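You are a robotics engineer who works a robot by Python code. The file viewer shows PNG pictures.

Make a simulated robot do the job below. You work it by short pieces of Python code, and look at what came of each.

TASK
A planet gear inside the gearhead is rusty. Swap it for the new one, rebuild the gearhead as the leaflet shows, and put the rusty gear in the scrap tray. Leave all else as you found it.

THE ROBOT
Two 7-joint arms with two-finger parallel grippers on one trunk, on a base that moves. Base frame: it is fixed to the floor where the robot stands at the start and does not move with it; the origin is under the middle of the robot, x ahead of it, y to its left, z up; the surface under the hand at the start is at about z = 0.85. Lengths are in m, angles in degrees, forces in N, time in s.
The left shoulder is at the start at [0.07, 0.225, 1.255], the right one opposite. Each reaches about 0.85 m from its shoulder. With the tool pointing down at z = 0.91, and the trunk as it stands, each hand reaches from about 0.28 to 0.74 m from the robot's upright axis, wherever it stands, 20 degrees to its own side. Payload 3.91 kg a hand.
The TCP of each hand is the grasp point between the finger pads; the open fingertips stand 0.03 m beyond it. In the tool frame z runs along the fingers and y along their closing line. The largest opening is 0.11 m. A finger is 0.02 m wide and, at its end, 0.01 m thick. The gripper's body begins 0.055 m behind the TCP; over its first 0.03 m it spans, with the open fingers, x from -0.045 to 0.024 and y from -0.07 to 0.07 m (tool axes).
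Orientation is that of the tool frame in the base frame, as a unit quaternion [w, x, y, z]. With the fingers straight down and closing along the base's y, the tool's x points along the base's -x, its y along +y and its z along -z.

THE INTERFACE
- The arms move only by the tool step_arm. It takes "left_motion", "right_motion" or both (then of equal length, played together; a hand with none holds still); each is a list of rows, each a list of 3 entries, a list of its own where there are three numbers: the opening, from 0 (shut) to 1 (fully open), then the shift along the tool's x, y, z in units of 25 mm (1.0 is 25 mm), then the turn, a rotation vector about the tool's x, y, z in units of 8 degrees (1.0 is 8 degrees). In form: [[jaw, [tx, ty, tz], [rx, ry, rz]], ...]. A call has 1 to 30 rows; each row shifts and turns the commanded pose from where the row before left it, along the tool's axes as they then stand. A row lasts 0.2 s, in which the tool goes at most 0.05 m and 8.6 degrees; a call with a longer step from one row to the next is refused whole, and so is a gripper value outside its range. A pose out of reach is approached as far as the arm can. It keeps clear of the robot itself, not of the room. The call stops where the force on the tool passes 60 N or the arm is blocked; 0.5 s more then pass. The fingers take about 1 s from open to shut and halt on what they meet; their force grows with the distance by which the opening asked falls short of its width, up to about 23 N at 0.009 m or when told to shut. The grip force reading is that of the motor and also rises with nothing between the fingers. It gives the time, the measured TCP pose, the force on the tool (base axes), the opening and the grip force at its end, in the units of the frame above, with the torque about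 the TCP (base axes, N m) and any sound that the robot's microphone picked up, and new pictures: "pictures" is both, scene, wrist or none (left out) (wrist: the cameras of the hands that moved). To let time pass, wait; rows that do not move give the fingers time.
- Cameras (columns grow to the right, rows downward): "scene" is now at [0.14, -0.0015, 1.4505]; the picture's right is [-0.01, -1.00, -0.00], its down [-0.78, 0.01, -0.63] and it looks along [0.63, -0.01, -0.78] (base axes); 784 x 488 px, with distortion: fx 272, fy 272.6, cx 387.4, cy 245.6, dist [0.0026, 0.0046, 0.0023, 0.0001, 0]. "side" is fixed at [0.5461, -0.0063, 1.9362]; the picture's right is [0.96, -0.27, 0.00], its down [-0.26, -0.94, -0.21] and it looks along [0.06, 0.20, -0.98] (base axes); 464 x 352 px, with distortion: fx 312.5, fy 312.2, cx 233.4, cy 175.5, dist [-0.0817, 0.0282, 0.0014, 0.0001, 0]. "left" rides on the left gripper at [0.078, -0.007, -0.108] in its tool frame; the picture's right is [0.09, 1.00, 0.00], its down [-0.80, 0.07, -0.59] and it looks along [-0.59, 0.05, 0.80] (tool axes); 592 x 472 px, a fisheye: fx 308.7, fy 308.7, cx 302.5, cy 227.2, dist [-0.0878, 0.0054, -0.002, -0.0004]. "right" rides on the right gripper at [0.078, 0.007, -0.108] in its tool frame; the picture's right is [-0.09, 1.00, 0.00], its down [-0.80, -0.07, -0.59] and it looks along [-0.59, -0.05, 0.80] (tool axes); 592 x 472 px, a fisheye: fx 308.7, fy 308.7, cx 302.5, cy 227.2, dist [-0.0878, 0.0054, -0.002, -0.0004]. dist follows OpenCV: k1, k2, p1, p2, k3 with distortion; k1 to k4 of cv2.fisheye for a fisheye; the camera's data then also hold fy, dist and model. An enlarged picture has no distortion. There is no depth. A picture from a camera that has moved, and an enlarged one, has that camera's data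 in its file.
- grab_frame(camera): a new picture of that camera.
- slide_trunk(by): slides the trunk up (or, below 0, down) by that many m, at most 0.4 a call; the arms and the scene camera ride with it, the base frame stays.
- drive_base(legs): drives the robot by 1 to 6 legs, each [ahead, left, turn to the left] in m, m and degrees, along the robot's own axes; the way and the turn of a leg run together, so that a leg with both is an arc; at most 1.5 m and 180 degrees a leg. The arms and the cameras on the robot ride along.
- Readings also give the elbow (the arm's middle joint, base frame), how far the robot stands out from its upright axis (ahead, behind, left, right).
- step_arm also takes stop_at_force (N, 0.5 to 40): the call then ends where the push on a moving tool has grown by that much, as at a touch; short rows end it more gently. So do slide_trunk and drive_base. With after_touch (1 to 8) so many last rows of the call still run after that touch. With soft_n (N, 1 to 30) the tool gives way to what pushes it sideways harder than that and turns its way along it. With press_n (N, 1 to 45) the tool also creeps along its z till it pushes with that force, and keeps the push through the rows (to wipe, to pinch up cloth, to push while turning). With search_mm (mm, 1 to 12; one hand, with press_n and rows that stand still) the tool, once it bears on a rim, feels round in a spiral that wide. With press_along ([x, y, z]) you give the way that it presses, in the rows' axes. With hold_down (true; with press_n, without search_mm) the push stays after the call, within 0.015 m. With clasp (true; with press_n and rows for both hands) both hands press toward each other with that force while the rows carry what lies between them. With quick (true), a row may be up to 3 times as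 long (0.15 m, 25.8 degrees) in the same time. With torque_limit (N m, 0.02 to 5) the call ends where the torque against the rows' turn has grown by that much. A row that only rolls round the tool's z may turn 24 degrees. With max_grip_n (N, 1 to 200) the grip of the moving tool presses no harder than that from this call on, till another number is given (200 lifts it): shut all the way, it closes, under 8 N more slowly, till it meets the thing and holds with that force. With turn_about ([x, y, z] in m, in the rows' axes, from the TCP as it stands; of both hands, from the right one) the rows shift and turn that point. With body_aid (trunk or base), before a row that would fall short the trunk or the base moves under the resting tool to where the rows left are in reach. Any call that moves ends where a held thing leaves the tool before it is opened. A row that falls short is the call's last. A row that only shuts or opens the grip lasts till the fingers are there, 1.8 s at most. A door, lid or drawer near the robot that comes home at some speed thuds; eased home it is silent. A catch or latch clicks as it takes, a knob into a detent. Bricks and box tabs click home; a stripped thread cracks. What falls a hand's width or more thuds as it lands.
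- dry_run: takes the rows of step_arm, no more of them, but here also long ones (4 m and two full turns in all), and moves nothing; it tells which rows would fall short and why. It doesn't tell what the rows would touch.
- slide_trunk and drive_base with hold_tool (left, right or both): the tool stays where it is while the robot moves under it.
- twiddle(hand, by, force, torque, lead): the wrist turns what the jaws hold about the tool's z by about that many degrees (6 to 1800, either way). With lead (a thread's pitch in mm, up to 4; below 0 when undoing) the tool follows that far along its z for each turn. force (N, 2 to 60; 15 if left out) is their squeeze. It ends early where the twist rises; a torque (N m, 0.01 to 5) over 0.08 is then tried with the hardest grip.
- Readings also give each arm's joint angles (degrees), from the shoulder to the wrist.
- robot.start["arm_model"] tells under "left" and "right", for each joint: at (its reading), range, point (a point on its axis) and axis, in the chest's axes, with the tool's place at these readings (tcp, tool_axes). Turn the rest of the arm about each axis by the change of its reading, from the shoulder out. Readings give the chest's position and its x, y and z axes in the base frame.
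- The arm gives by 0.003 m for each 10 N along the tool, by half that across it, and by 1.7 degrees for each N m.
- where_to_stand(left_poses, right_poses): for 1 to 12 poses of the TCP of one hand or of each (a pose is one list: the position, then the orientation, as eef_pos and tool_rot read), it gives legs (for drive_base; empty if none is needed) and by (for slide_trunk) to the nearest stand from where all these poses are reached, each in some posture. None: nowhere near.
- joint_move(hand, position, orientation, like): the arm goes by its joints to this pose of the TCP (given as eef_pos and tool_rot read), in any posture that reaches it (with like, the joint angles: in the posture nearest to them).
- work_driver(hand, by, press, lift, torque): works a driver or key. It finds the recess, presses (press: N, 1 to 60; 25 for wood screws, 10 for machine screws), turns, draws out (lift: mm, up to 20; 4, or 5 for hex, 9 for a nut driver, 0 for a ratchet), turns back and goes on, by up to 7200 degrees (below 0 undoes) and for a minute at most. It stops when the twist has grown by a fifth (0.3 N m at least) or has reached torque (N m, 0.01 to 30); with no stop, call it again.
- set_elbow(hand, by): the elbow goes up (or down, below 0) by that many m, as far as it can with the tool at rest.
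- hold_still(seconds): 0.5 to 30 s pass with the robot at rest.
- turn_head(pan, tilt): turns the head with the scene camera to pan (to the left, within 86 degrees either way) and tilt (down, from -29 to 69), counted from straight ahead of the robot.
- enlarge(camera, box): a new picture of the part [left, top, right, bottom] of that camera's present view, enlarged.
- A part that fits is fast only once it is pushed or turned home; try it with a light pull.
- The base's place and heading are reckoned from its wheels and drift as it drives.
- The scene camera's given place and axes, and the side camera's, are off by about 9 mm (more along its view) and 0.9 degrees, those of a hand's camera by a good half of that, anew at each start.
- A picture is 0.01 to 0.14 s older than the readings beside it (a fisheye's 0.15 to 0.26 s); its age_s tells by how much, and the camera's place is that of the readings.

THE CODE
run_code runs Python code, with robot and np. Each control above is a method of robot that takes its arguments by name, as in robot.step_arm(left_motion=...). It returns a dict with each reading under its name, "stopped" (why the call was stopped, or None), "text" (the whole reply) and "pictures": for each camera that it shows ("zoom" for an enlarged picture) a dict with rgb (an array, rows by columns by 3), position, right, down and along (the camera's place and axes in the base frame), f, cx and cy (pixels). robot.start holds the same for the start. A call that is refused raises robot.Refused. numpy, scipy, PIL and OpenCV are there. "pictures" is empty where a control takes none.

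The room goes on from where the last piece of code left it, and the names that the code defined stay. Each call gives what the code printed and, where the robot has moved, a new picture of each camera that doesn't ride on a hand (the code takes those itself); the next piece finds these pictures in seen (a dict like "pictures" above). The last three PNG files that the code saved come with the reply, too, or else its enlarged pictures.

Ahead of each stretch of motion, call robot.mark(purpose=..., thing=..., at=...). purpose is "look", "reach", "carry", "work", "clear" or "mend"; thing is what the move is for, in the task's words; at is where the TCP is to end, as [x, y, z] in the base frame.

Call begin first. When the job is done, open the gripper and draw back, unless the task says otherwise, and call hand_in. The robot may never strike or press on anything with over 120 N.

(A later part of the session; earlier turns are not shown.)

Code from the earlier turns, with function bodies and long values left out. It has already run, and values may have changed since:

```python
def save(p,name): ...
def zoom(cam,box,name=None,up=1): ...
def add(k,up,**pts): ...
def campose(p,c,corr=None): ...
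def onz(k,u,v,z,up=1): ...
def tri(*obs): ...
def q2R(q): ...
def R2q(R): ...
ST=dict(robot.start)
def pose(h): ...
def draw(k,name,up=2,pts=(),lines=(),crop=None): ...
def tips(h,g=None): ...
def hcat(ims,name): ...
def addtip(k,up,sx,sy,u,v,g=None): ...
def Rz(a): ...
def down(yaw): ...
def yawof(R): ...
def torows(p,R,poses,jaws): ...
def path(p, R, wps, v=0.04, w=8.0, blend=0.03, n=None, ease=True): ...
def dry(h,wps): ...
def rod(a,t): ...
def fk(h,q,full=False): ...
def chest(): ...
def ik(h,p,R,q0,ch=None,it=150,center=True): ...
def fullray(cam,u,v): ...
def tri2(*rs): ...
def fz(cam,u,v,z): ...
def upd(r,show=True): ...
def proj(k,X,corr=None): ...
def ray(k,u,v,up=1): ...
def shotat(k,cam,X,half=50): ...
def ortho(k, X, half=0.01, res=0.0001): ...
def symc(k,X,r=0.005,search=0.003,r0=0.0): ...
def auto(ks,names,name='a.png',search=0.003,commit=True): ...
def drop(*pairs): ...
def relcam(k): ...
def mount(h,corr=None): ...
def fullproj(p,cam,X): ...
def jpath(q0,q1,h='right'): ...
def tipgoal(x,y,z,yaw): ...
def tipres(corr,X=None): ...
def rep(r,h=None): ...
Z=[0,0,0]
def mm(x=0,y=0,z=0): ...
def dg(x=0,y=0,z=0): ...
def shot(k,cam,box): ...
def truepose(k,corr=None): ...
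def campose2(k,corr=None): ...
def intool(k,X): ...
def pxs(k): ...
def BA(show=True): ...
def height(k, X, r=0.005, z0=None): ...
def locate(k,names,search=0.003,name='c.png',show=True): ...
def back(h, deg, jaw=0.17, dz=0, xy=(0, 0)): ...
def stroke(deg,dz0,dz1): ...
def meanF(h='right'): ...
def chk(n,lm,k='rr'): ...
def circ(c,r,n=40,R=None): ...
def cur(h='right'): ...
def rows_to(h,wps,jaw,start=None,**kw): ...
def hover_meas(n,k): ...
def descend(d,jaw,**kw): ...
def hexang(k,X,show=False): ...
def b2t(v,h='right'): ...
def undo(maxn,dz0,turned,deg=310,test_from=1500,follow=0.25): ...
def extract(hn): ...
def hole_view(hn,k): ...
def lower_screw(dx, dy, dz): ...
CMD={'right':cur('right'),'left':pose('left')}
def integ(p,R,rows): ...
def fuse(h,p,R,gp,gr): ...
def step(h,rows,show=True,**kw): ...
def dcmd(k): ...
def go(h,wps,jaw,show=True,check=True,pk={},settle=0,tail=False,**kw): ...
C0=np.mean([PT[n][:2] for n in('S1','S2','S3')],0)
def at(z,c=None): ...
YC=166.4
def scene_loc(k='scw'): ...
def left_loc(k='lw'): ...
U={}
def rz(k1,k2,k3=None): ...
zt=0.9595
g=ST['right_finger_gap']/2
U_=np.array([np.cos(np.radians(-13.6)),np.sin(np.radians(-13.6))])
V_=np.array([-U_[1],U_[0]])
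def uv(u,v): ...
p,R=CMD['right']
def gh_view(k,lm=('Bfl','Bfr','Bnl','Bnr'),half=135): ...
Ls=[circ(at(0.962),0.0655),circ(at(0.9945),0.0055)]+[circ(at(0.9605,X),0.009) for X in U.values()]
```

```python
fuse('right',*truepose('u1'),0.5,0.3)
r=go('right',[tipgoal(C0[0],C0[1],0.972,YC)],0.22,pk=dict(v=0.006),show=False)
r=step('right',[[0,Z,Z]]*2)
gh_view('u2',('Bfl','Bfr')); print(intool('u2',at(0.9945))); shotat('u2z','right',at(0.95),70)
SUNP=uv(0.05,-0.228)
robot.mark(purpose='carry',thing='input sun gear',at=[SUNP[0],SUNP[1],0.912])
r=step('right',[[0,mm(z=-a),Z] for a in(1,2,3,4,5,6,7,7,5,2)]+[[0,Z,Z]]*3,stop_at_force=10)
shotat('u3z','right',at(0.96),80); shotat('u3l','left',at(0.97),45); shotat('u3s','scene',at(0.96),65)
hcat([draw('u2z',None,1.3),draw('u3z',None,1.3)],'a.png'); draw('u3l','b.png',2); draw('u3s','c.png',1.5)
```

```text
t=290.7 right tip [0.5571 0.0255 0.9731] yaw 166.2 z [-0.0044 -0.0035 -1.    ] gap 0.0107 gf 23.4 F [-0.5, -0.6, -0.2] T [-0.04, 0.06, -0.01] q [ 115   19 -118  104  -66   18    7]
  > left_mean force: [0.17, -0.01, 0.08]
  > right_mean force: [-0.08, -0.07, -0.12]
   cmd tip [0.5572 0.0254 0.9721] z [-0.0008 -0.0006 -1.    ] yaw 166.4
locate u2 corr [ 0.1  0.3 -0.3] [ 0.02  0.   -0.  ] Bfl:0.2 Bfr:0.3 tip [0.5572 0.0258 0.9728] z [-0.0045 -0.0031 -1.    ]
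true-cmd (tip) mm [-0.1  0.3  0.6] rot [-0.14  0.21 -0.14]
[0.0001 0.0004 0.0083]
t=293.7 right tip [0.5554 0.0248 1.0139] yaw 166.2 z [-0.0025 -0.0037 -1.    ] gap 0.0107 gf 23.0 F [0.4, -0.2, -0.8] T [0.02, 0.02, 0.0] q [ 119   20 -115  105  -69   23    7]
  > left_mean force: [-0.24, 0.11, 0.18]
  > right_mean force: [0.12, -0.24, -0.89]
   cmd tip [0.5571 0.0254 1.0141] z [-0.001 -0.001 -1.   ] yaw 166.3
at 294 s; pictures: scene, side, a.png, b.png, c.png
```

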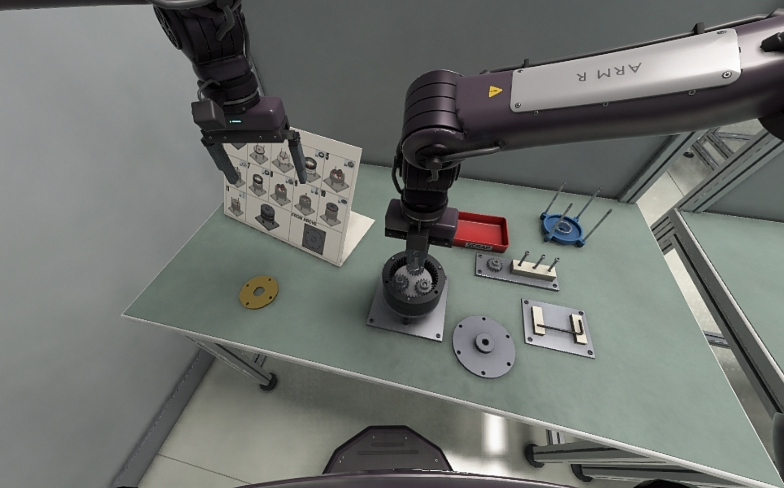

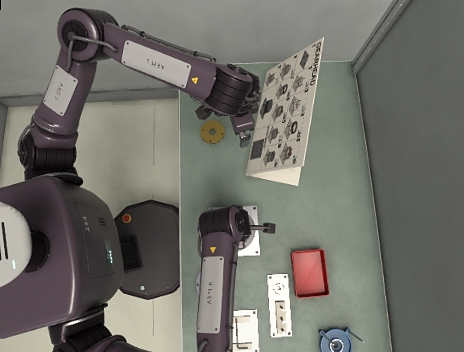

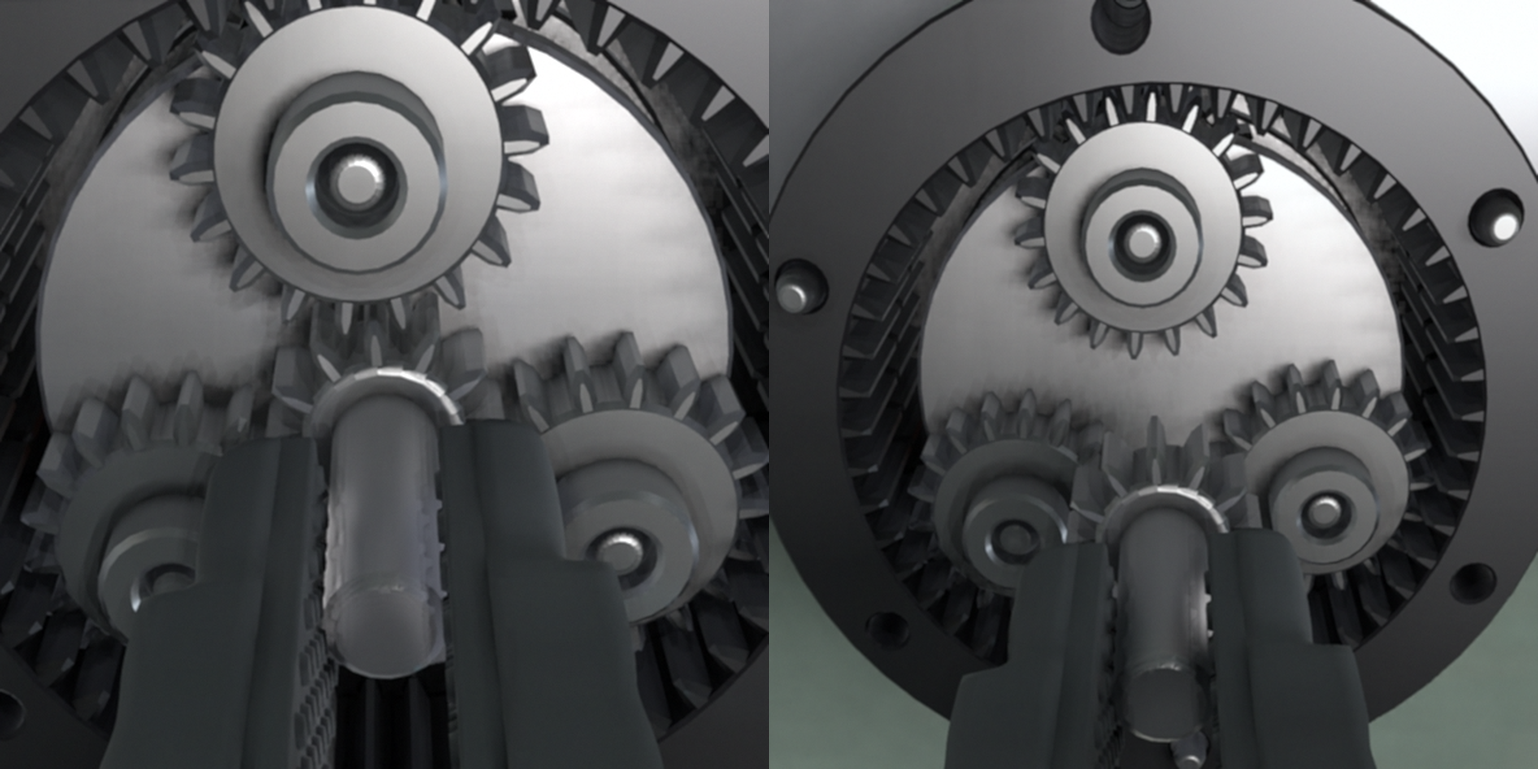

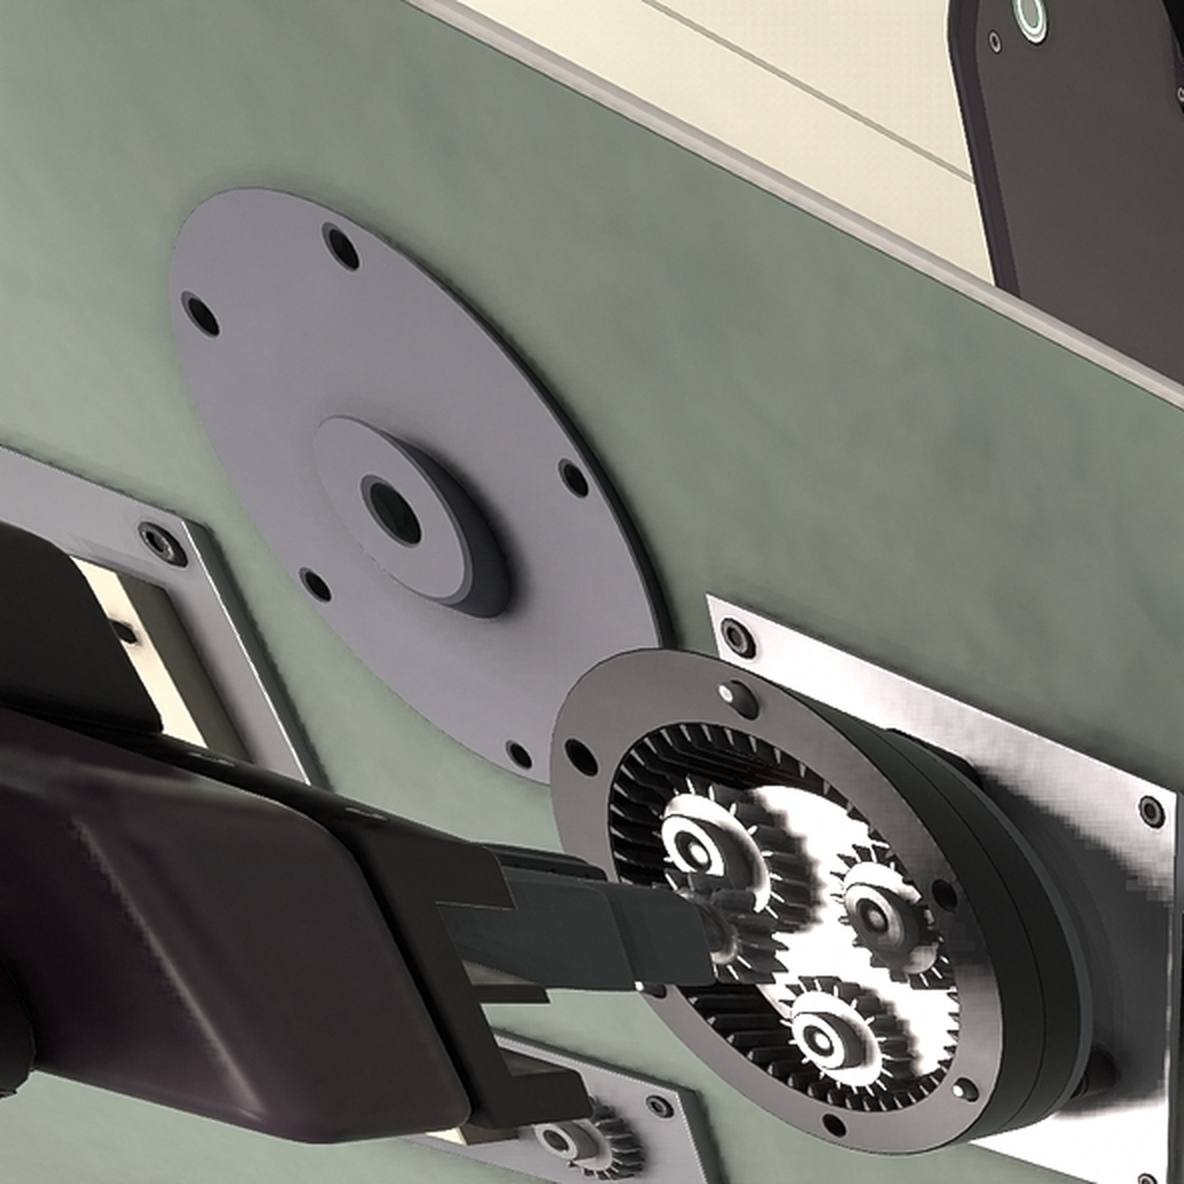

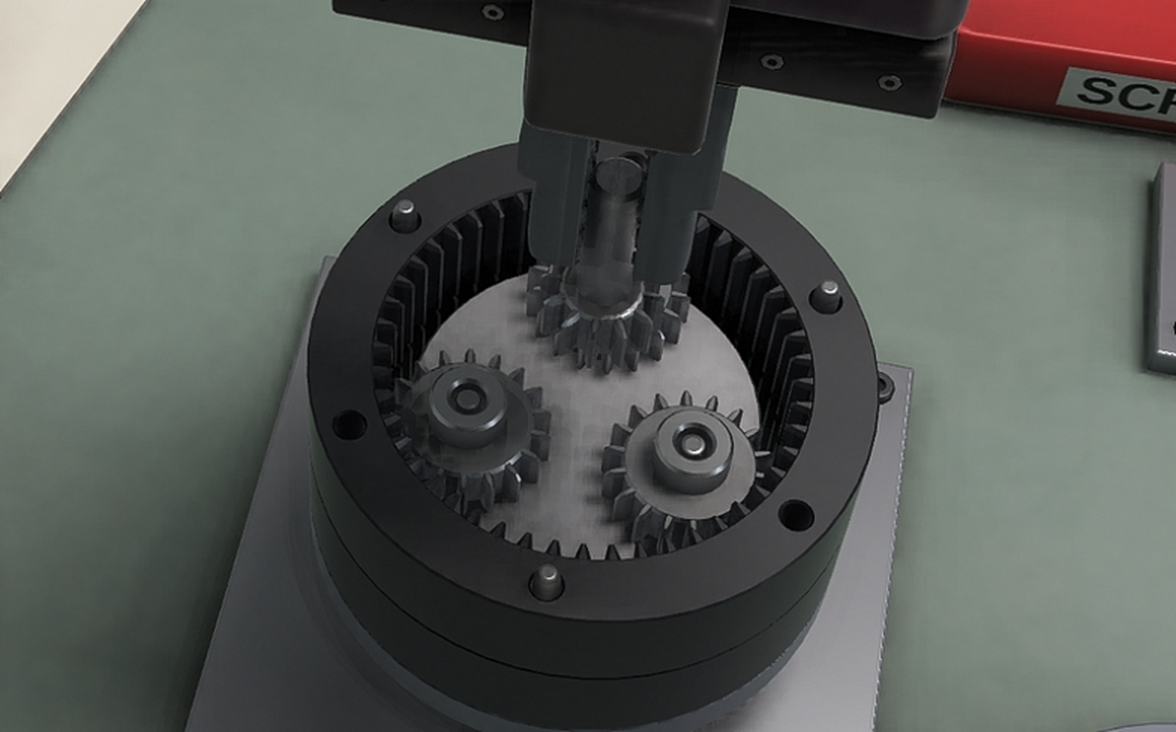

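```python
r=go('right',[tipgoal(SUNP[0],SUNP[1],1.016,YC),tipgoal(SUNP[0],SUNP[1],0.888,YC)],0,pk=dict(v=0.034,blend=0.05),show=False)
r=step('right',[[0,mm(z=1.5),Z]]*8,stop_at_force=2.5)
shotat('o_t2','side',at(0.96),39); shotat('o_s2','scene',at(0.95),65); scene_loc(); left_loc()
shotat('sn1','right',np.r_[SUNP,0.87],70); draw('sn1','a.png',1.3); draw('o_t2','b.png',2.5)
```

```text
t=298.9 right tip [ 0.5535 -0.2068  0.8822] yaw 166.2 z [-0.0042 -0.0015 -1.    ] gap 0.0107 gf 23.4 F [0.2, 0.8, -0.5] T [0.02, -0.01, -0.06] q [ 107   55 -127  107  -66    3  -27]
  > stopped in row 5 (right hand): the force on the tool changed by as much as was asked; the commanded pose now lies on the row's line, as far along as the tool got
   cmd tip [ 0.5524 -0.208   0.8822] z [-0.0005 -0.0002 -1.    ] yaw 166.4
locate scw corr [-0.1 -0.  -0.1] [-0.01  0.04  0.03] Bnl:0.3 Bnr:0.1 Hnl:0.1 Hfl:0.3 Hnr:6.4 Kfl:0.6
locate lw corr [-0.  -0.1 -0.2] [ 0.03 -0.   -0.01] Bnl:0.2 Bnr:0.1 Bfl:0.1 Hnl:0.7 Hfl:0.6 Kfl:5.4 tip [0.6409 0.2858 1.1423] z [-0.0039  0.0005 -1.    ]
at 299 s; pictures: scene, side, a.png, b.png
```

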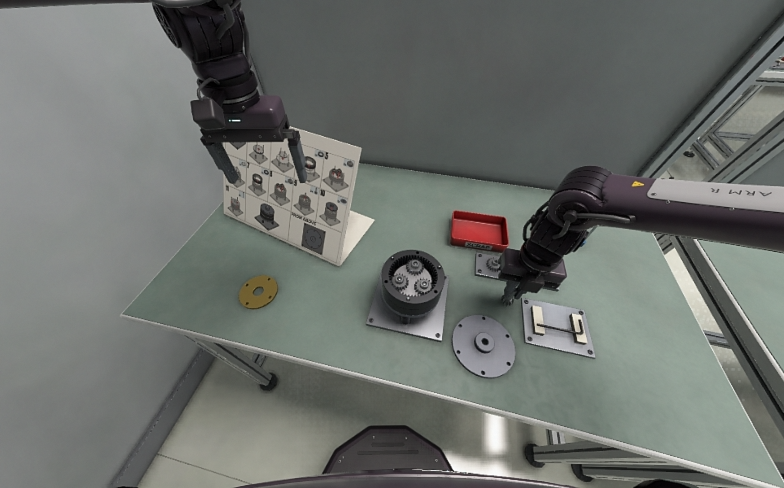

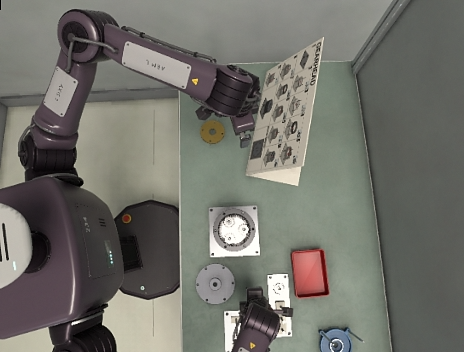

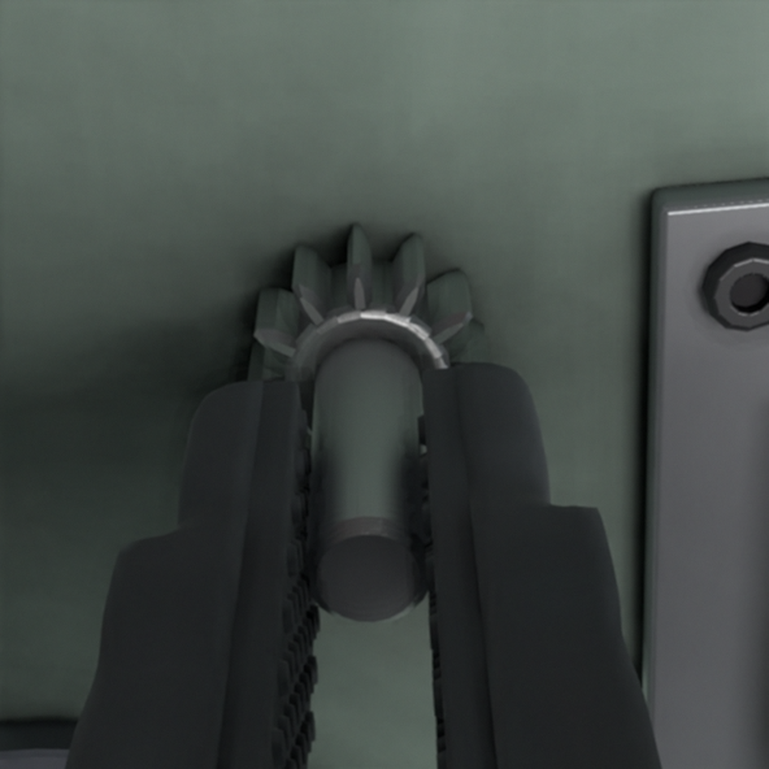

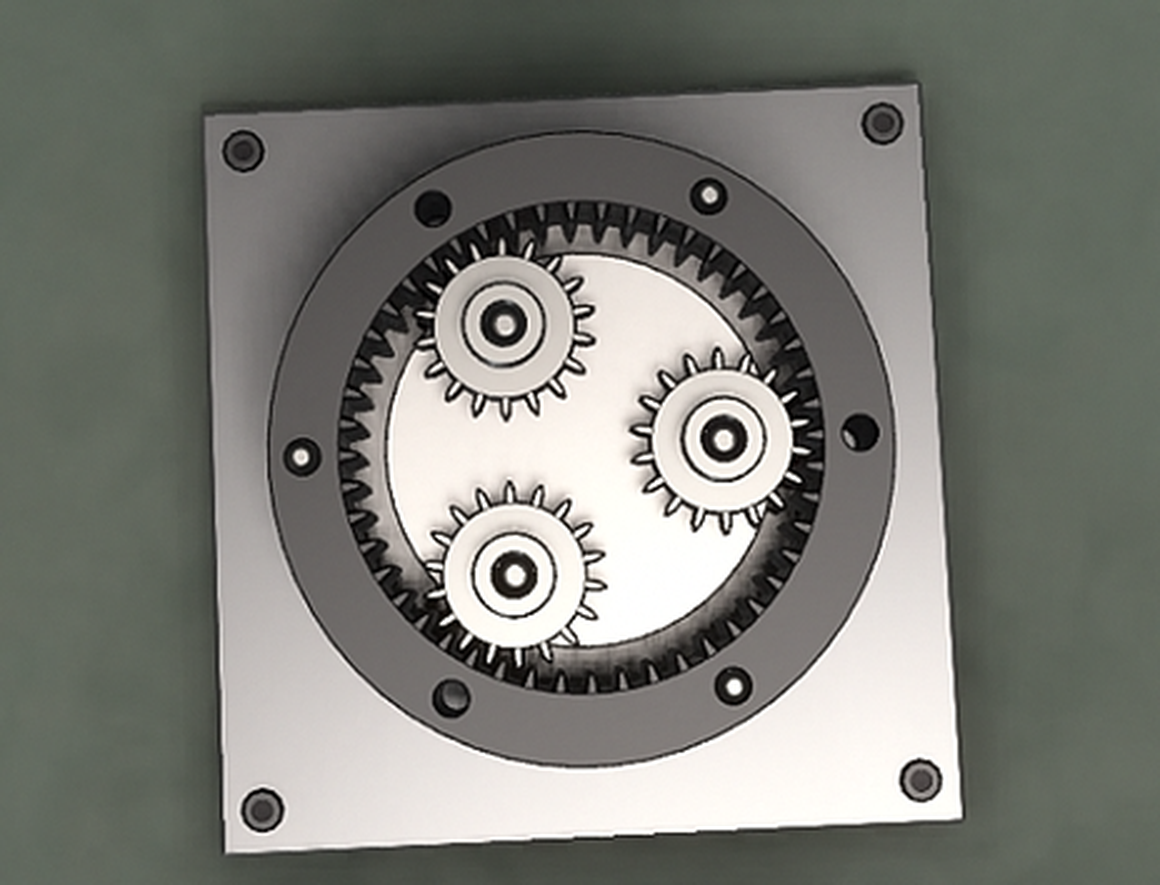

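```python
PLACED={'sun':CMD['right']}
robot.mark(purpose='clear',thing='input sun gear on the bench',at=[SUNP[0],SUNP[1],0.95])
r=step('right',[[0,mm(z=0.4),Z],[0.24,Z,Z]],show=False)
ANG={'A':106.4,'B':-13.6,'C':226.4}; YAW={'A':106.4,'B':166.4,'C':226.4}
def rad(n): a=np.radians(ANG[n]); return np.array([np.cos(a),np.sin(a)])
def pinxy(n): return C0+0.030*rad(n)
def gripxy(n,off): return C0+(0.030-off)*rad(n)
def hub(k,X,r=0.009):
    # centre of a hub's top from its bore and outer chamfer
    return symc(k,X,r,0.003,r0=0.0035)
g=gripxy('B',0.003); robot.mark(purpose='reach',thing='upper planet gear',at=[g[0],g[1],0.983])
p,R=CMD['right']
r=go('right',[(p+[0,0,0.06],None),tipgoal(0.56,-0.15,1.0,YC),tipgoal(g[0],g[1],1.005,YC),tipgoal(g[0],g[1],0.967,YC)],0.24,pk=dict(v=0.035),tail=True,settle=2)
def planet_view(k,X,lm=('Bfl','Bfr','Bnl','Bnr'),name='a.png'):
    gh_view(k+'w',lm); shotat(k,'right',X,60); Y=hub(k,X); print('hub',Y,(Y-X)*1000,'tool',intool(k,Y)*1000)
    draw(k,name,1.6,lines=[circ(Y,0.0088),circ(Y,0.0049),circ(at(0.962),0.046)]); return Y
Y=planet_view('pB',at(0.9605,pinxy('B')),('Bfl','Bfr'))
```

```text
t=304.1 right tip [0.5839 0.0195 0.9671] yaw 166.2 z [ 0.0079 -0.001  -1.    ] gap 0.0259 gf 0.1 F [0.2, -1.0, -0.2] T [0.02, 0.0, 0.0] q [ 112   19 -117   98  -68   18    2]
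  > left_mean force: [0.06, 0.14, -0.07]
  > right_mean force: [-0.03, 0.19, 0.01]
   cmd tip [0.5836 0.0191 0.967 ] z [ 0.001  -0.0001 -1.    ] yaw 166.4
locate pBw corr [-1.   0.4  0.4] [0.03 0.05 0.  ] Bfl:0.3 Bfr:0.2 tip [0.5829 0.0199 0.9675] z [ 0.007  -0.0005 -1.    ]
true-cmd (tip) mm [-0.6  0.9  0.4] rot [-0.02 -0.35 -0.16]
hub [0.5864 0.0184 0.9605] [-0.1  0.1  0. ] tool [ 3.6204  0.6431 36.9767]
at 304 s; pictures: scene, side, a.png
```

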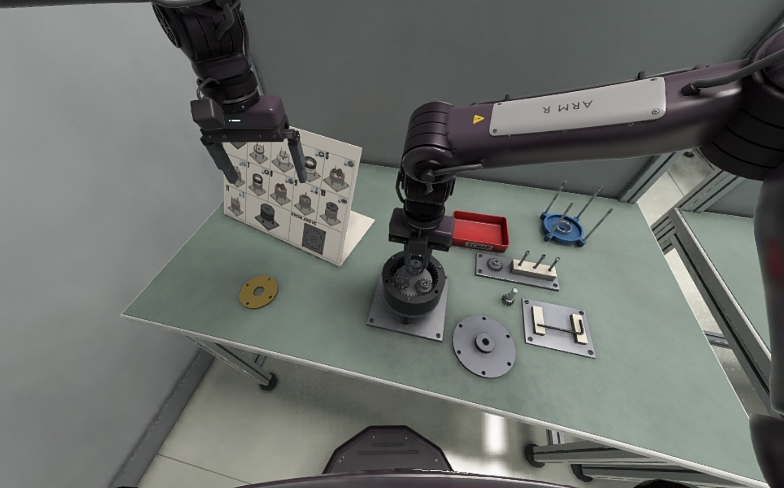

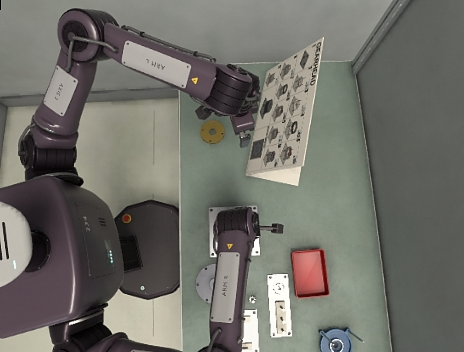

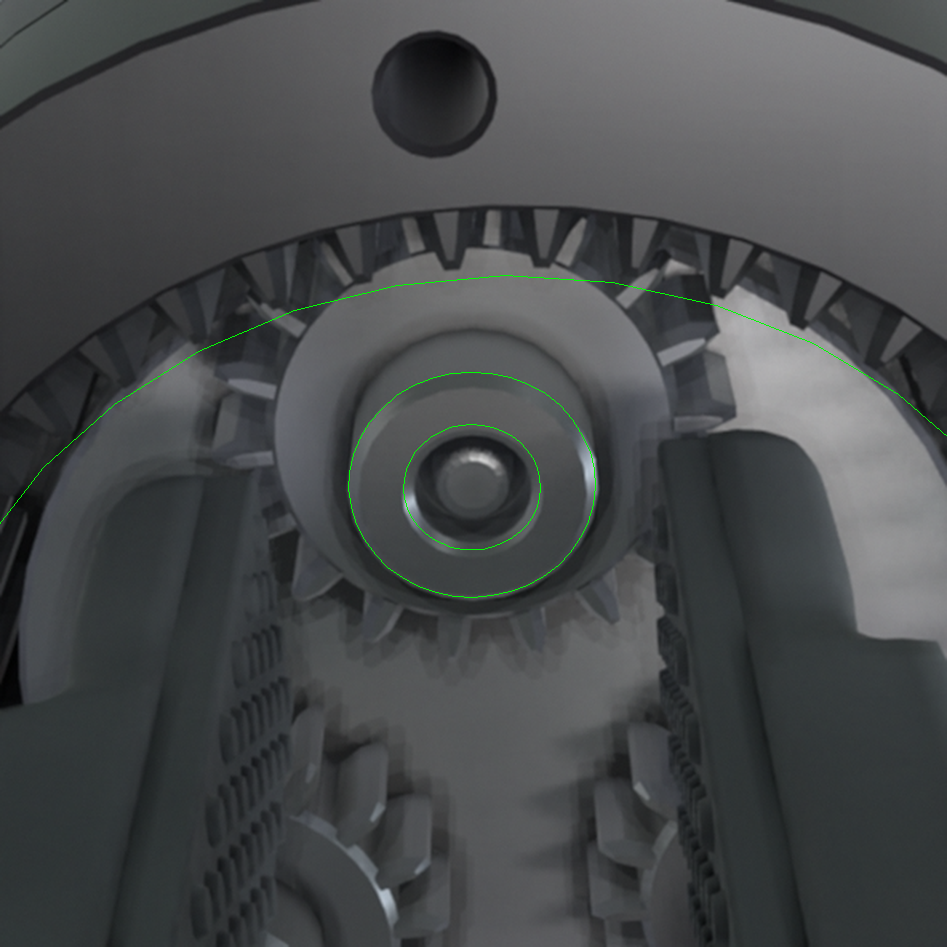

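```python
PARK={'B':uv(0.145,-0.015),'A':uv(0.145,-0.065),'C':uv(0.145,-0.115)}; GRIP={}
def pick_upper(n,k):
    fuse('right',*truepose(k),0.5,0.3); g=gripxy(n,0.003)
    r=go('right',[tipgoal(g[0],g[1],0.9532,YAW[n])],0.225,pk=dict(v=0.005),stop_at_force=4,show=False)
    r=step('right',[[0,Z,Z]]*2)
    Y=planet_view('g'+n,at(0.9605,pinxy(n)),name='a.png'); GRIP[n]=(truepose('g'+n),intool('g'+n,Y))
    robot.mark(purpose='carry',thing='upper planet gear',at=[PARK[n][0],PARK[n][1],0.893])
    r=step('right',[[0,mm(z=-a),Z] for a in(1.5,3,4.5,5,5,5,5,5,4)],stop_at_force=6)
    return r
def park(n,xy,dz=0.0132):
    if xy is None: return
    r=go('right',[tipgoal(xy[0],xy[1],0.998,YAW[n]),tipgoal(xy[0],xy[1],0.8495+dz+0.006,YAW[n])],0,pk=dict(v=0.034,blend=0.035),show=False)
    r=step('right',[[0,mm(z=1.5),Z]]*8,stop_at_force=2.5); PLACED[n]=CMD['right']
r=pick_upper('B','pB')
shotat('hB','right',pose('right')[0]+[0,0,-0.03],75); shotat('hBs','scene',at(0.97),65); hcat([draw('hB',None,1.2),draw('hBs',None,1.2)],'b.png')
```

```text
t=306.6 right tip [0.5831 0.0189 0.9536] yaw 166.7 z [-0.0015  0.0042 -1.    ] gap 0.017 gf 23.0 F [-1.0, 0.9, -0.6] T [0.04, 0.04, 0.02] q [ 111   19 -118   98  -67   17    1]
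  > left_mean force: [0.0, -0.05, -0.14]
  > right_mean force: [-0.31, 0.62, -0.06]
   cmd tip [0.5835 0.019  0.9533] z [ 0.      0.0003 -1.    ] yaw 166.4
locate gBw corr [-0.2 -0.4 -0.1] [-0.03  0.01 -0.02] Bfl:0.5 Bfr:0.6 Bnl:4.8 Bnr:6.1 tip [0.5829 0.0186 0.9535] z [-0.0017  0.0038 -1.    ]
true-cmd (tip) mm [-0.6 -0.4  0.2] rot [0.2  0.1  0.24]
hub [0.5865 0.0178 0.9605] [ 0.  -0.5  0. ] tool [ 3.6082 -0.1396 22.9618]
t=308.8 right tip [0.5841 0.0204 0.9921] yaw 166.7 z [-0.0015  0.0042 -1.    ] gap 0.017 gf 22.7 F [-0.9, -0.3, -1.4] T [-0.02, -0.02, 0.02] q [ 114   19 -115   98  -70   20    1]
   cmd tip [0.5835 0.0191 0.9914] z [-0.0002  0.0007 -1.    ] yaw 166.4
at 309 s; pictures: scene, side, a.png, b.png
```

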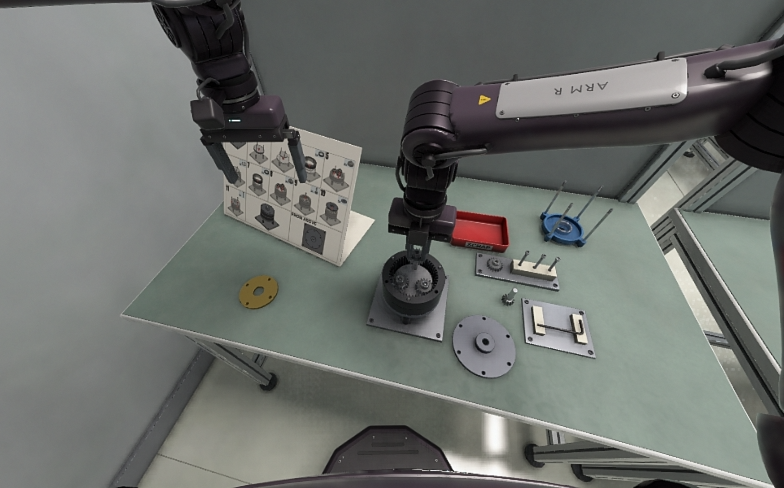

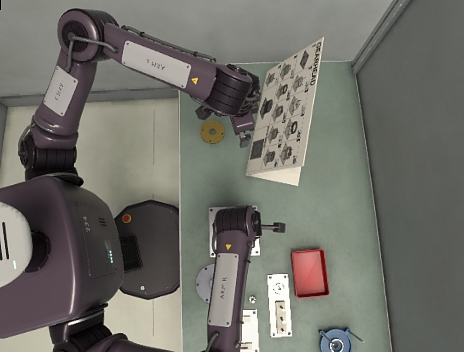

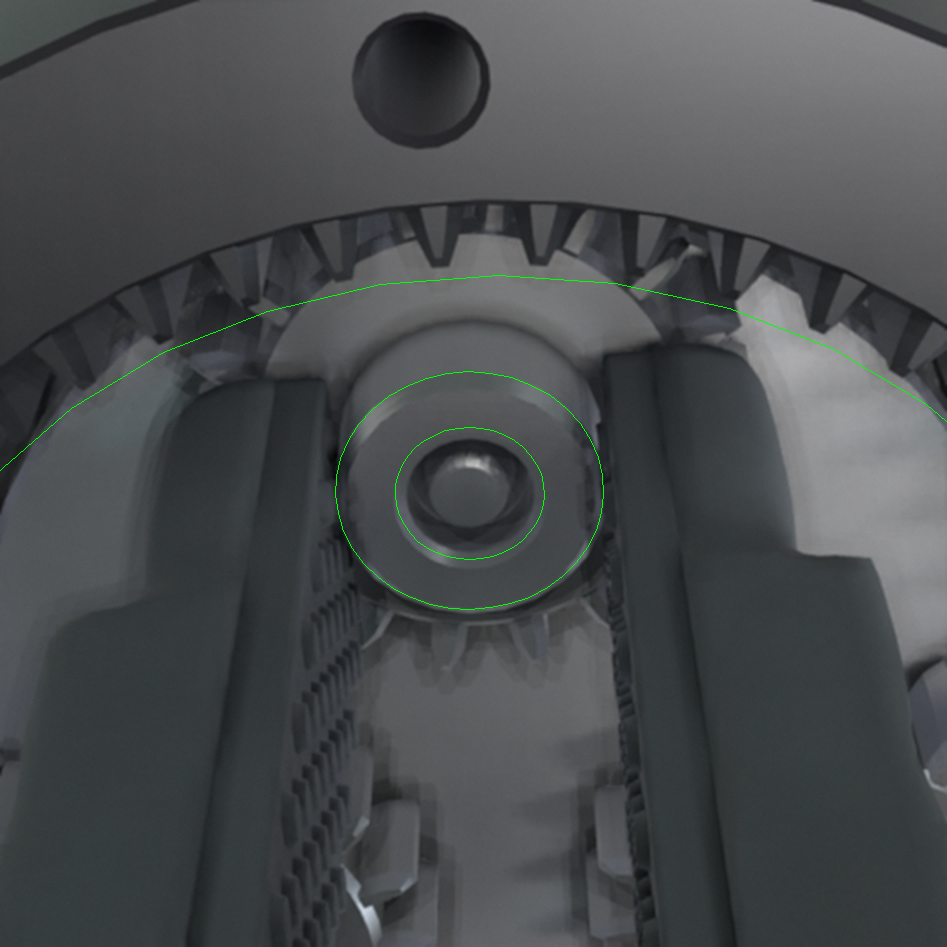

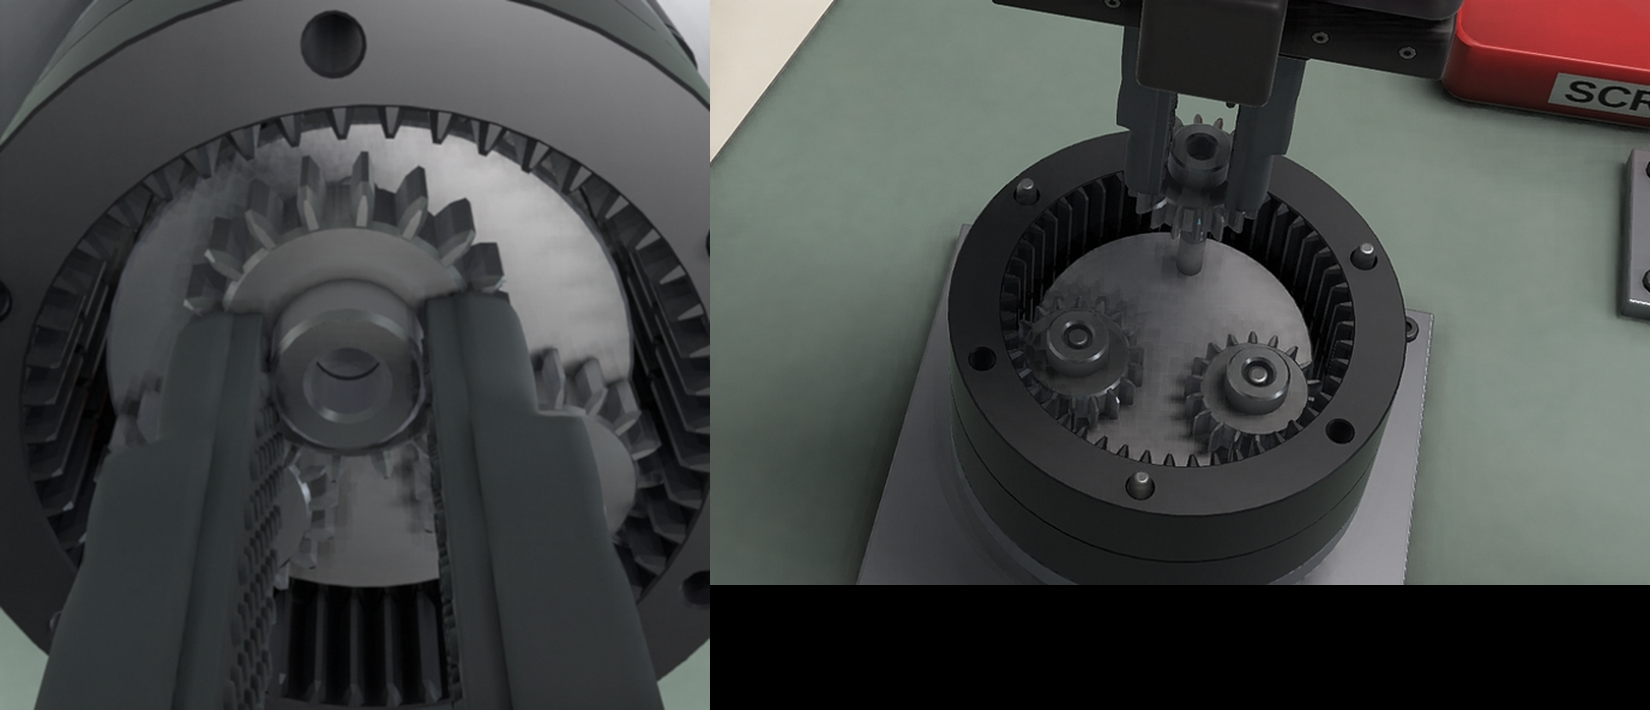

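```python
park('B',PARK['B'])
def leave_to_upper(n,via):
    p,R=CMD['right']; robot.mark(purpose='clear',thing='upper planet gear on the bench',at=[p[0],p[1],0.95])
    step('right',[[0,mm(z=0.4),Z],[0.25,Z,Z]],show=False)
    g=gripxy(n,0.003); robot.mark(purpose='reach',thing='upper planet gear',at=[g[0],g[1],0.983])
    p,R=CMD['right']
    go('right',[(p+[0,0,0.04],None),tipgoal(p[0],p[1],1.0,via),tipgoal(g[0],g[1],1.005,YAW[n]),tipgoal(g[0],g[1],0.967,YAW[n])],0.24,pk=dict(v=0.035),tail=True,settle=2)
    return planet_view('p'+n,at(0.9605,pinxy(n)))
Y=leave_to_upper('A',140)
```

```text
t=313.2 right tip [ 0.6941 -0.0229  0.8621] yaw 166.7 z [ 0.0002  0.002  -1.    ] gap 0.017 gf 22.3 F [0.4, 0.6, 0.2] T [0.0, -0.01, -0.03] q [  97   10 -127   64  -60   21  -19]
  > stopped in row 8 (right hand): the force on the tool changed by as much as was asked; the commanded pose now lies on the row's line, as far along as the tool got
   cmd tip [ 0.6947 -0.0233  0.8621] z [ 0.0001  0.0005 -1.    ] yaw 166.4
t=317.7 right tip [0.5513 0.0516 0.9671] yaw 106.3 z [ 0.0016 -0.0012 -1.    ] gap 0.0271 gf 0.1 F [0.2, -0.3, -0.3] T [0.02, -0.02, -0.03] q [ 112   16 -114  102  -68   17   69]
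  > left_mean force: [-0.01, -0.03, -0.86]
  > right_mean force: [0.27, -0.12, -0.4]
   cmd tip [0.5498 0.0513 0.967 ] z [ 0.0002 -0.0001 -1.    ] yaw 106.4
locate pAw corr [-1.4 -0.2 -0.1] [-0.01  0.11 -0.01] Bfl:15.2 Bfr:0.4 Bnl:12.1 Bnr:0.5 tip [0.5499 0.0513 0.967 ] z [-0.0003 -0.0013 -1.    ]
true-cmd (tip) mm [0.1 0.  0. ] rot [-0.07  0.03 -0.14]
hub [0.5493 0.0542 0.9605] [0.5 0.  0. ] tool [-2.8713 -0.2543 36.5436]
at 318 s; pictures: scene, side, a.png
```

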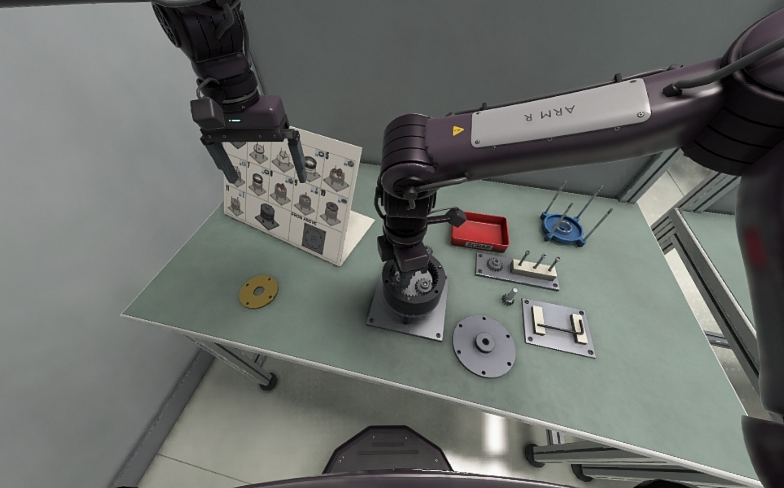

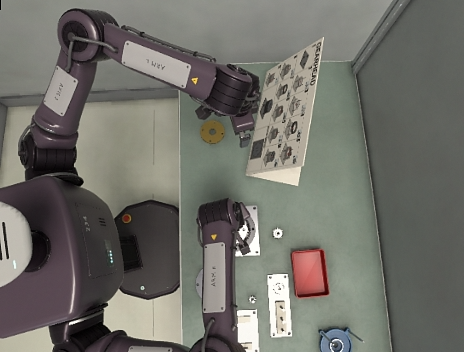

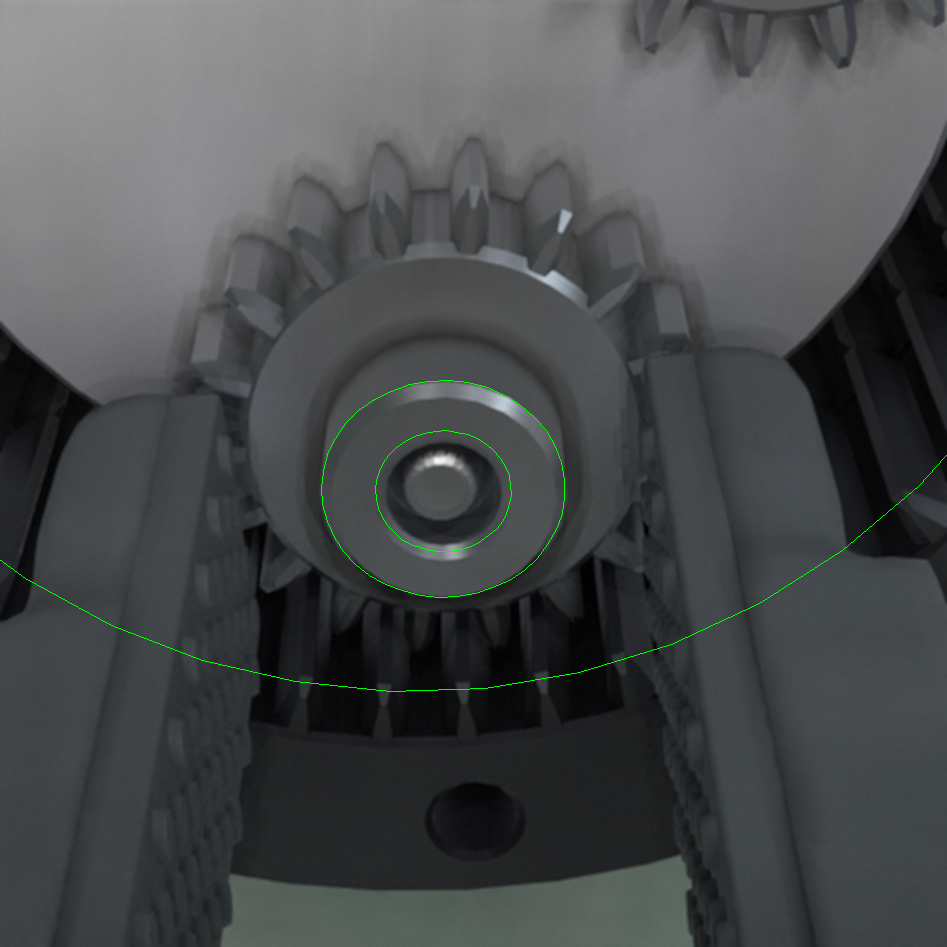

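```python
r=pick_upper('A','pAw')
if not r['stopped']:
    park('A',PARK['A'])
    Y=leave_to_upper('C',175)
```

```text
t=320.4 right tip [0.5501 0.0519 0.9541] yaw 106.5 z [-0.0028 -0.0004 -1.    ] gap 0.0163 gf 22.4 F [-0.1, 0.1, 0.0] T [0.01, 0.02, -0.03] q [ 111   15 -115  102  -67   16   69]
  > left_mean force: [0.08, -0.36, 0.12]
  > right_mean force: [0.02, -0.22, 0.06]
   cmd tip [0.5497 0.0514 0.9533] z [-0.0008  0.     -1.    ] yaw 106.4
locate gAw corr [-0.4 -0.5 -0.1] [-0.03  0.01 -0.12] Bfl:3.5 Bfr:1.3 Bnl:10.8 Bnr:0.4 tip [0.5497 0.0514 0.954 ] z [-0.003  -0.0009 -1.    ]
true-cmd (tip) mm [-0.  -0.   0.7] rot [-0.05  0.12 -0.04]
hub [0.549  0.0542 0.9605] [0.2 0.  0. ] tool [-2.8931 -0.0853 23.5138]
t=322.6 right tip [0.5503 0.0499 0.9914] yaw 106.5 z [-0.0044  0.0008 -1.    ] gap 0.0163 gf 22.4 F [-0.3, 0.7, 0.2] T [-0.02, 0.02, -0.02] q [ 115   16 -113  103  -69   20   69]
   cmd tip [0.5498 0.0512 0.9913] z [-0.0012  0.0001 -1.    ] yaw 106.4
t=326.9 right tip [ 0.6837 -0.0722  0.8638] yaw 106.4 z [ 0.0016 -0.0012 -1.    ] gap 0.0163 gf 23.1 F [1.0, -0.1, 0.6] T [-0.03, -0.02, 0.01] q [  99   18 -128   72  -59   18   39]
  > stopped in row 6 (right hand): the force on the tool changed by as much as was asked; the commanded pose now lies on the row's line, as far along as the tool got
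   cmd tip [ 0.683  -0.0719  0.8638] z [ 0.0002 -0.0001 -1.    ] yaw 106.4
t=332.9 right tip [0.5388 0.0045 0.9662] yaw -133.6 z [ 0.0008 -0.0018 -1.    ] gap 0.0272 gf 0.0 F [-0.2, 1.3, -0.5] T [0.0, 0.0, 0.0] q [ 121   20 -125  111  -58   19  -49]
  > left_mean force: [-0.19, 0.08, 0.32]
  > right_mean force: [-0.06, -0.05, 0.05]
   cmd tip [0.5387 0.0057 0.9669] z [ 0.0001 -0.0002 -1.    ] yaw -133.6
locate pCw corr [ 0.5  0.5 -0.1] [ 0.03 -0.03 -0.03] Bfr:11.0 Bnl:0.7 Bnr:10.2 tip [0.5393 0.005  0.9661] z [ 0.0014 -0.0014 -1.    ]
true-cmd (tip) mm [ 0.7 -0.7 -0.8] rot [-0.07 -0.07 -0.02]
hub [0.536  0.0028 0.9605] [-0.6 -0.9  0. ] tool [-3.9564 -0.8539 35.624 ]
at 333 s; pictures: scene, side, a.png
```

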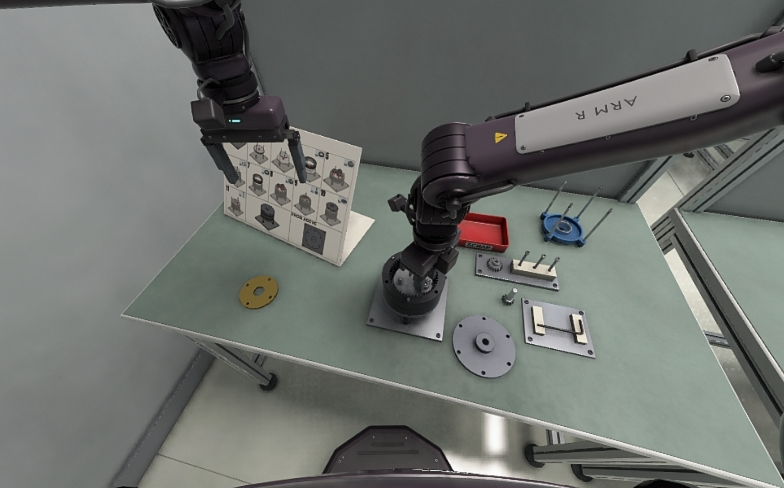

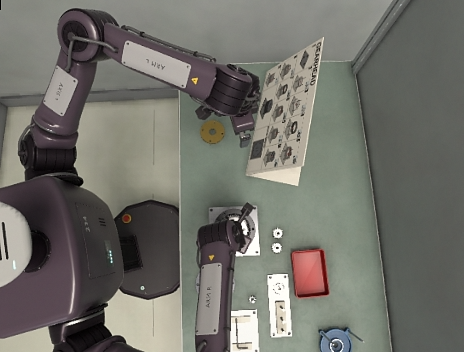

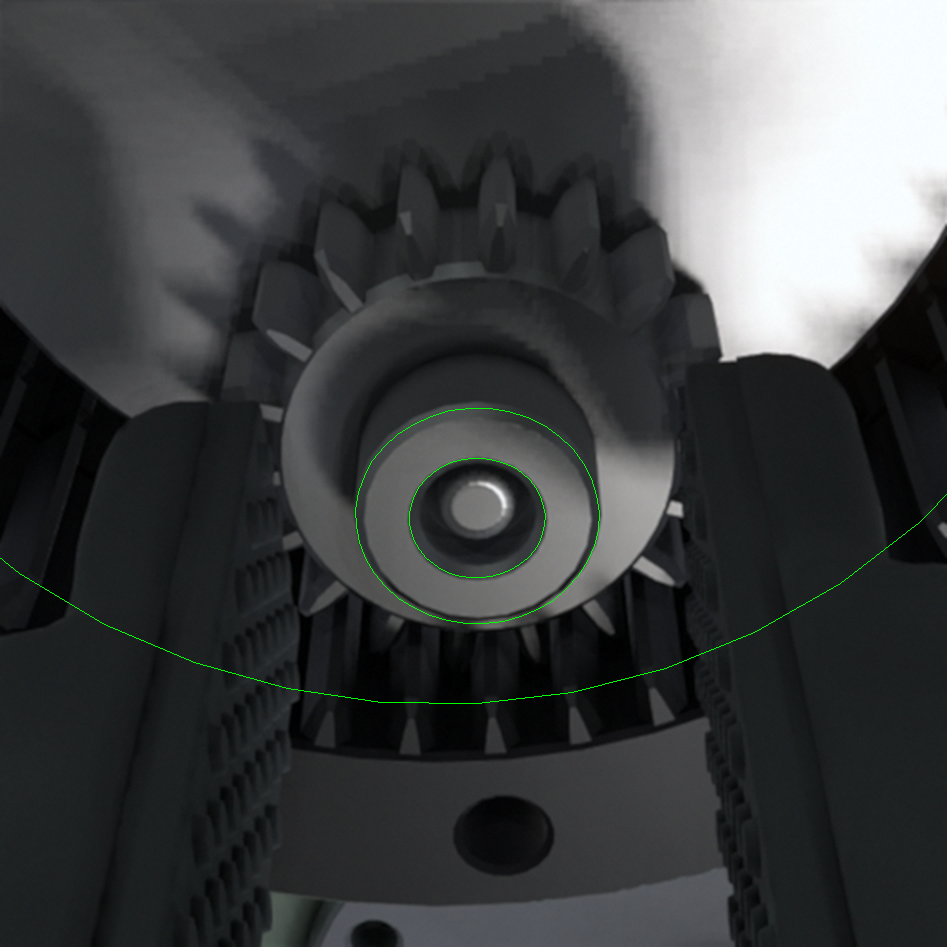

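```python
r=pick_upper('C','pCw')
if not r['stopped']:
    park('C',PARK['C'])
shotat('k_t','side',at(0.96),39); shotat('k_s','scene',at(0.95),65); shotat('k_l','left',at(0.95),45); scene_loc(); left_loc()
Ls=[circ(at(0.940),0.041)]+[circ(at(z,pinxy(n)),r) for n in ANG for z,r in((0.940,0.004),(0.955,0.004),(0.959,0.0025))]
draw('k_t','a.png',4,lines=Ls,crop=(400,180,1480,1260)); draw('k_s','b.png',3,lines=Ls,crop=(600,200,1800,1300)); draw('k_l','c.png',4,lines=Ls,crop=(1050,1250,2100,2350))
```

```text
t=335.3 right tip [0.539  0.0053 0.9554] yaw -133.6 z [-0.0032  0.0074 -1.    ] gap 0.0173 gf 22.9 F [-0.2, -0.9, 0.1] T [-0.05, 0.0, -0.01] q [ 120   20 -126  110  -57   18  -50]
  > left_mean force: [0.18, 0.01, 0.02]
  > right_mean force: [0.09, 0.1, -0.11]
   cmd tip [0.5387 0.0057 0.9535] z [-0.0007  0.0017 -1.    ] yaw -133.6
locate gCw corr [ 0.5 -0.4 -0.3] [-0.04 -0.03 -0.02] Bfr:16.2 Bnl:0.3 Bnr:11.5 tip [0.5395 0.0049 0.9551] z [-0.0026  0.0067 -1.    ]
true-cmd (tip) mm [ 0.8 -0.8  1.6] rot [ 0.29  0.11 -0.01]
hub [0.5366 0.0021 0.9605] [ 0.  -1.6  0. ] tool [-4.0348 -0.1789 24.5876]
t=337.8 right tip [0.5386 0.0047 0.9895] yaw -133.6 z [-0.005   0.0066 -1.    ] gap 0.017 gf 22.7 F [-0.2, 0.8, -1.0] T [-0.01, -0.02, -0.02] q [ 124   21 -124  112  -59   22  -49]
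   cmd tip [0.5387 0.0056 0.9913] z [-0.0012  0.0022 -1.    ] yaw -133.6
t=342.0 right tip [ 0.6716 -0.1222  0.8631] yaw -133.6 z [ 0.0008 -0.0018 -1.    ] gap 0.0169 gf 22.9 F [-0.7, 0.8, 0.3] T [0.05, 0.03, 0.01] q [  98   27 -124   76  -62   14  -87]
  > stopped in row 6 (right hand): the force on the tool changed by as much as was asked; the commanded pose now lies on the row's line, as far along as the tool got
   cmd tip [ 0.6712 -0.1206  0.8631] z [ 0.0003 -0.0001 -1.    ] yaw -133.6
locate scw corr [-0.1  0.  -0. ] [-0.01  0.03  0.04] Bnl:0.2 Bnr:0.2 Hnl:0.0 Hfl:0.3 Hnr:0.1 Kfl:0.1
locate lw corr [-0.4  0.  -0.3] [ 0.05  0.04 -0.04] Bnl:0.5 Bnr:1.1 Bfl:0.9 Hnl:1.4 Hfl:3.9 Kfl:6.8 tip [0.6415 0.2861 1.1423] z [-0.0047  0.0009 -1.    ]
at 342 s; pictures: scene, side, a.png, b.png, c.png
```

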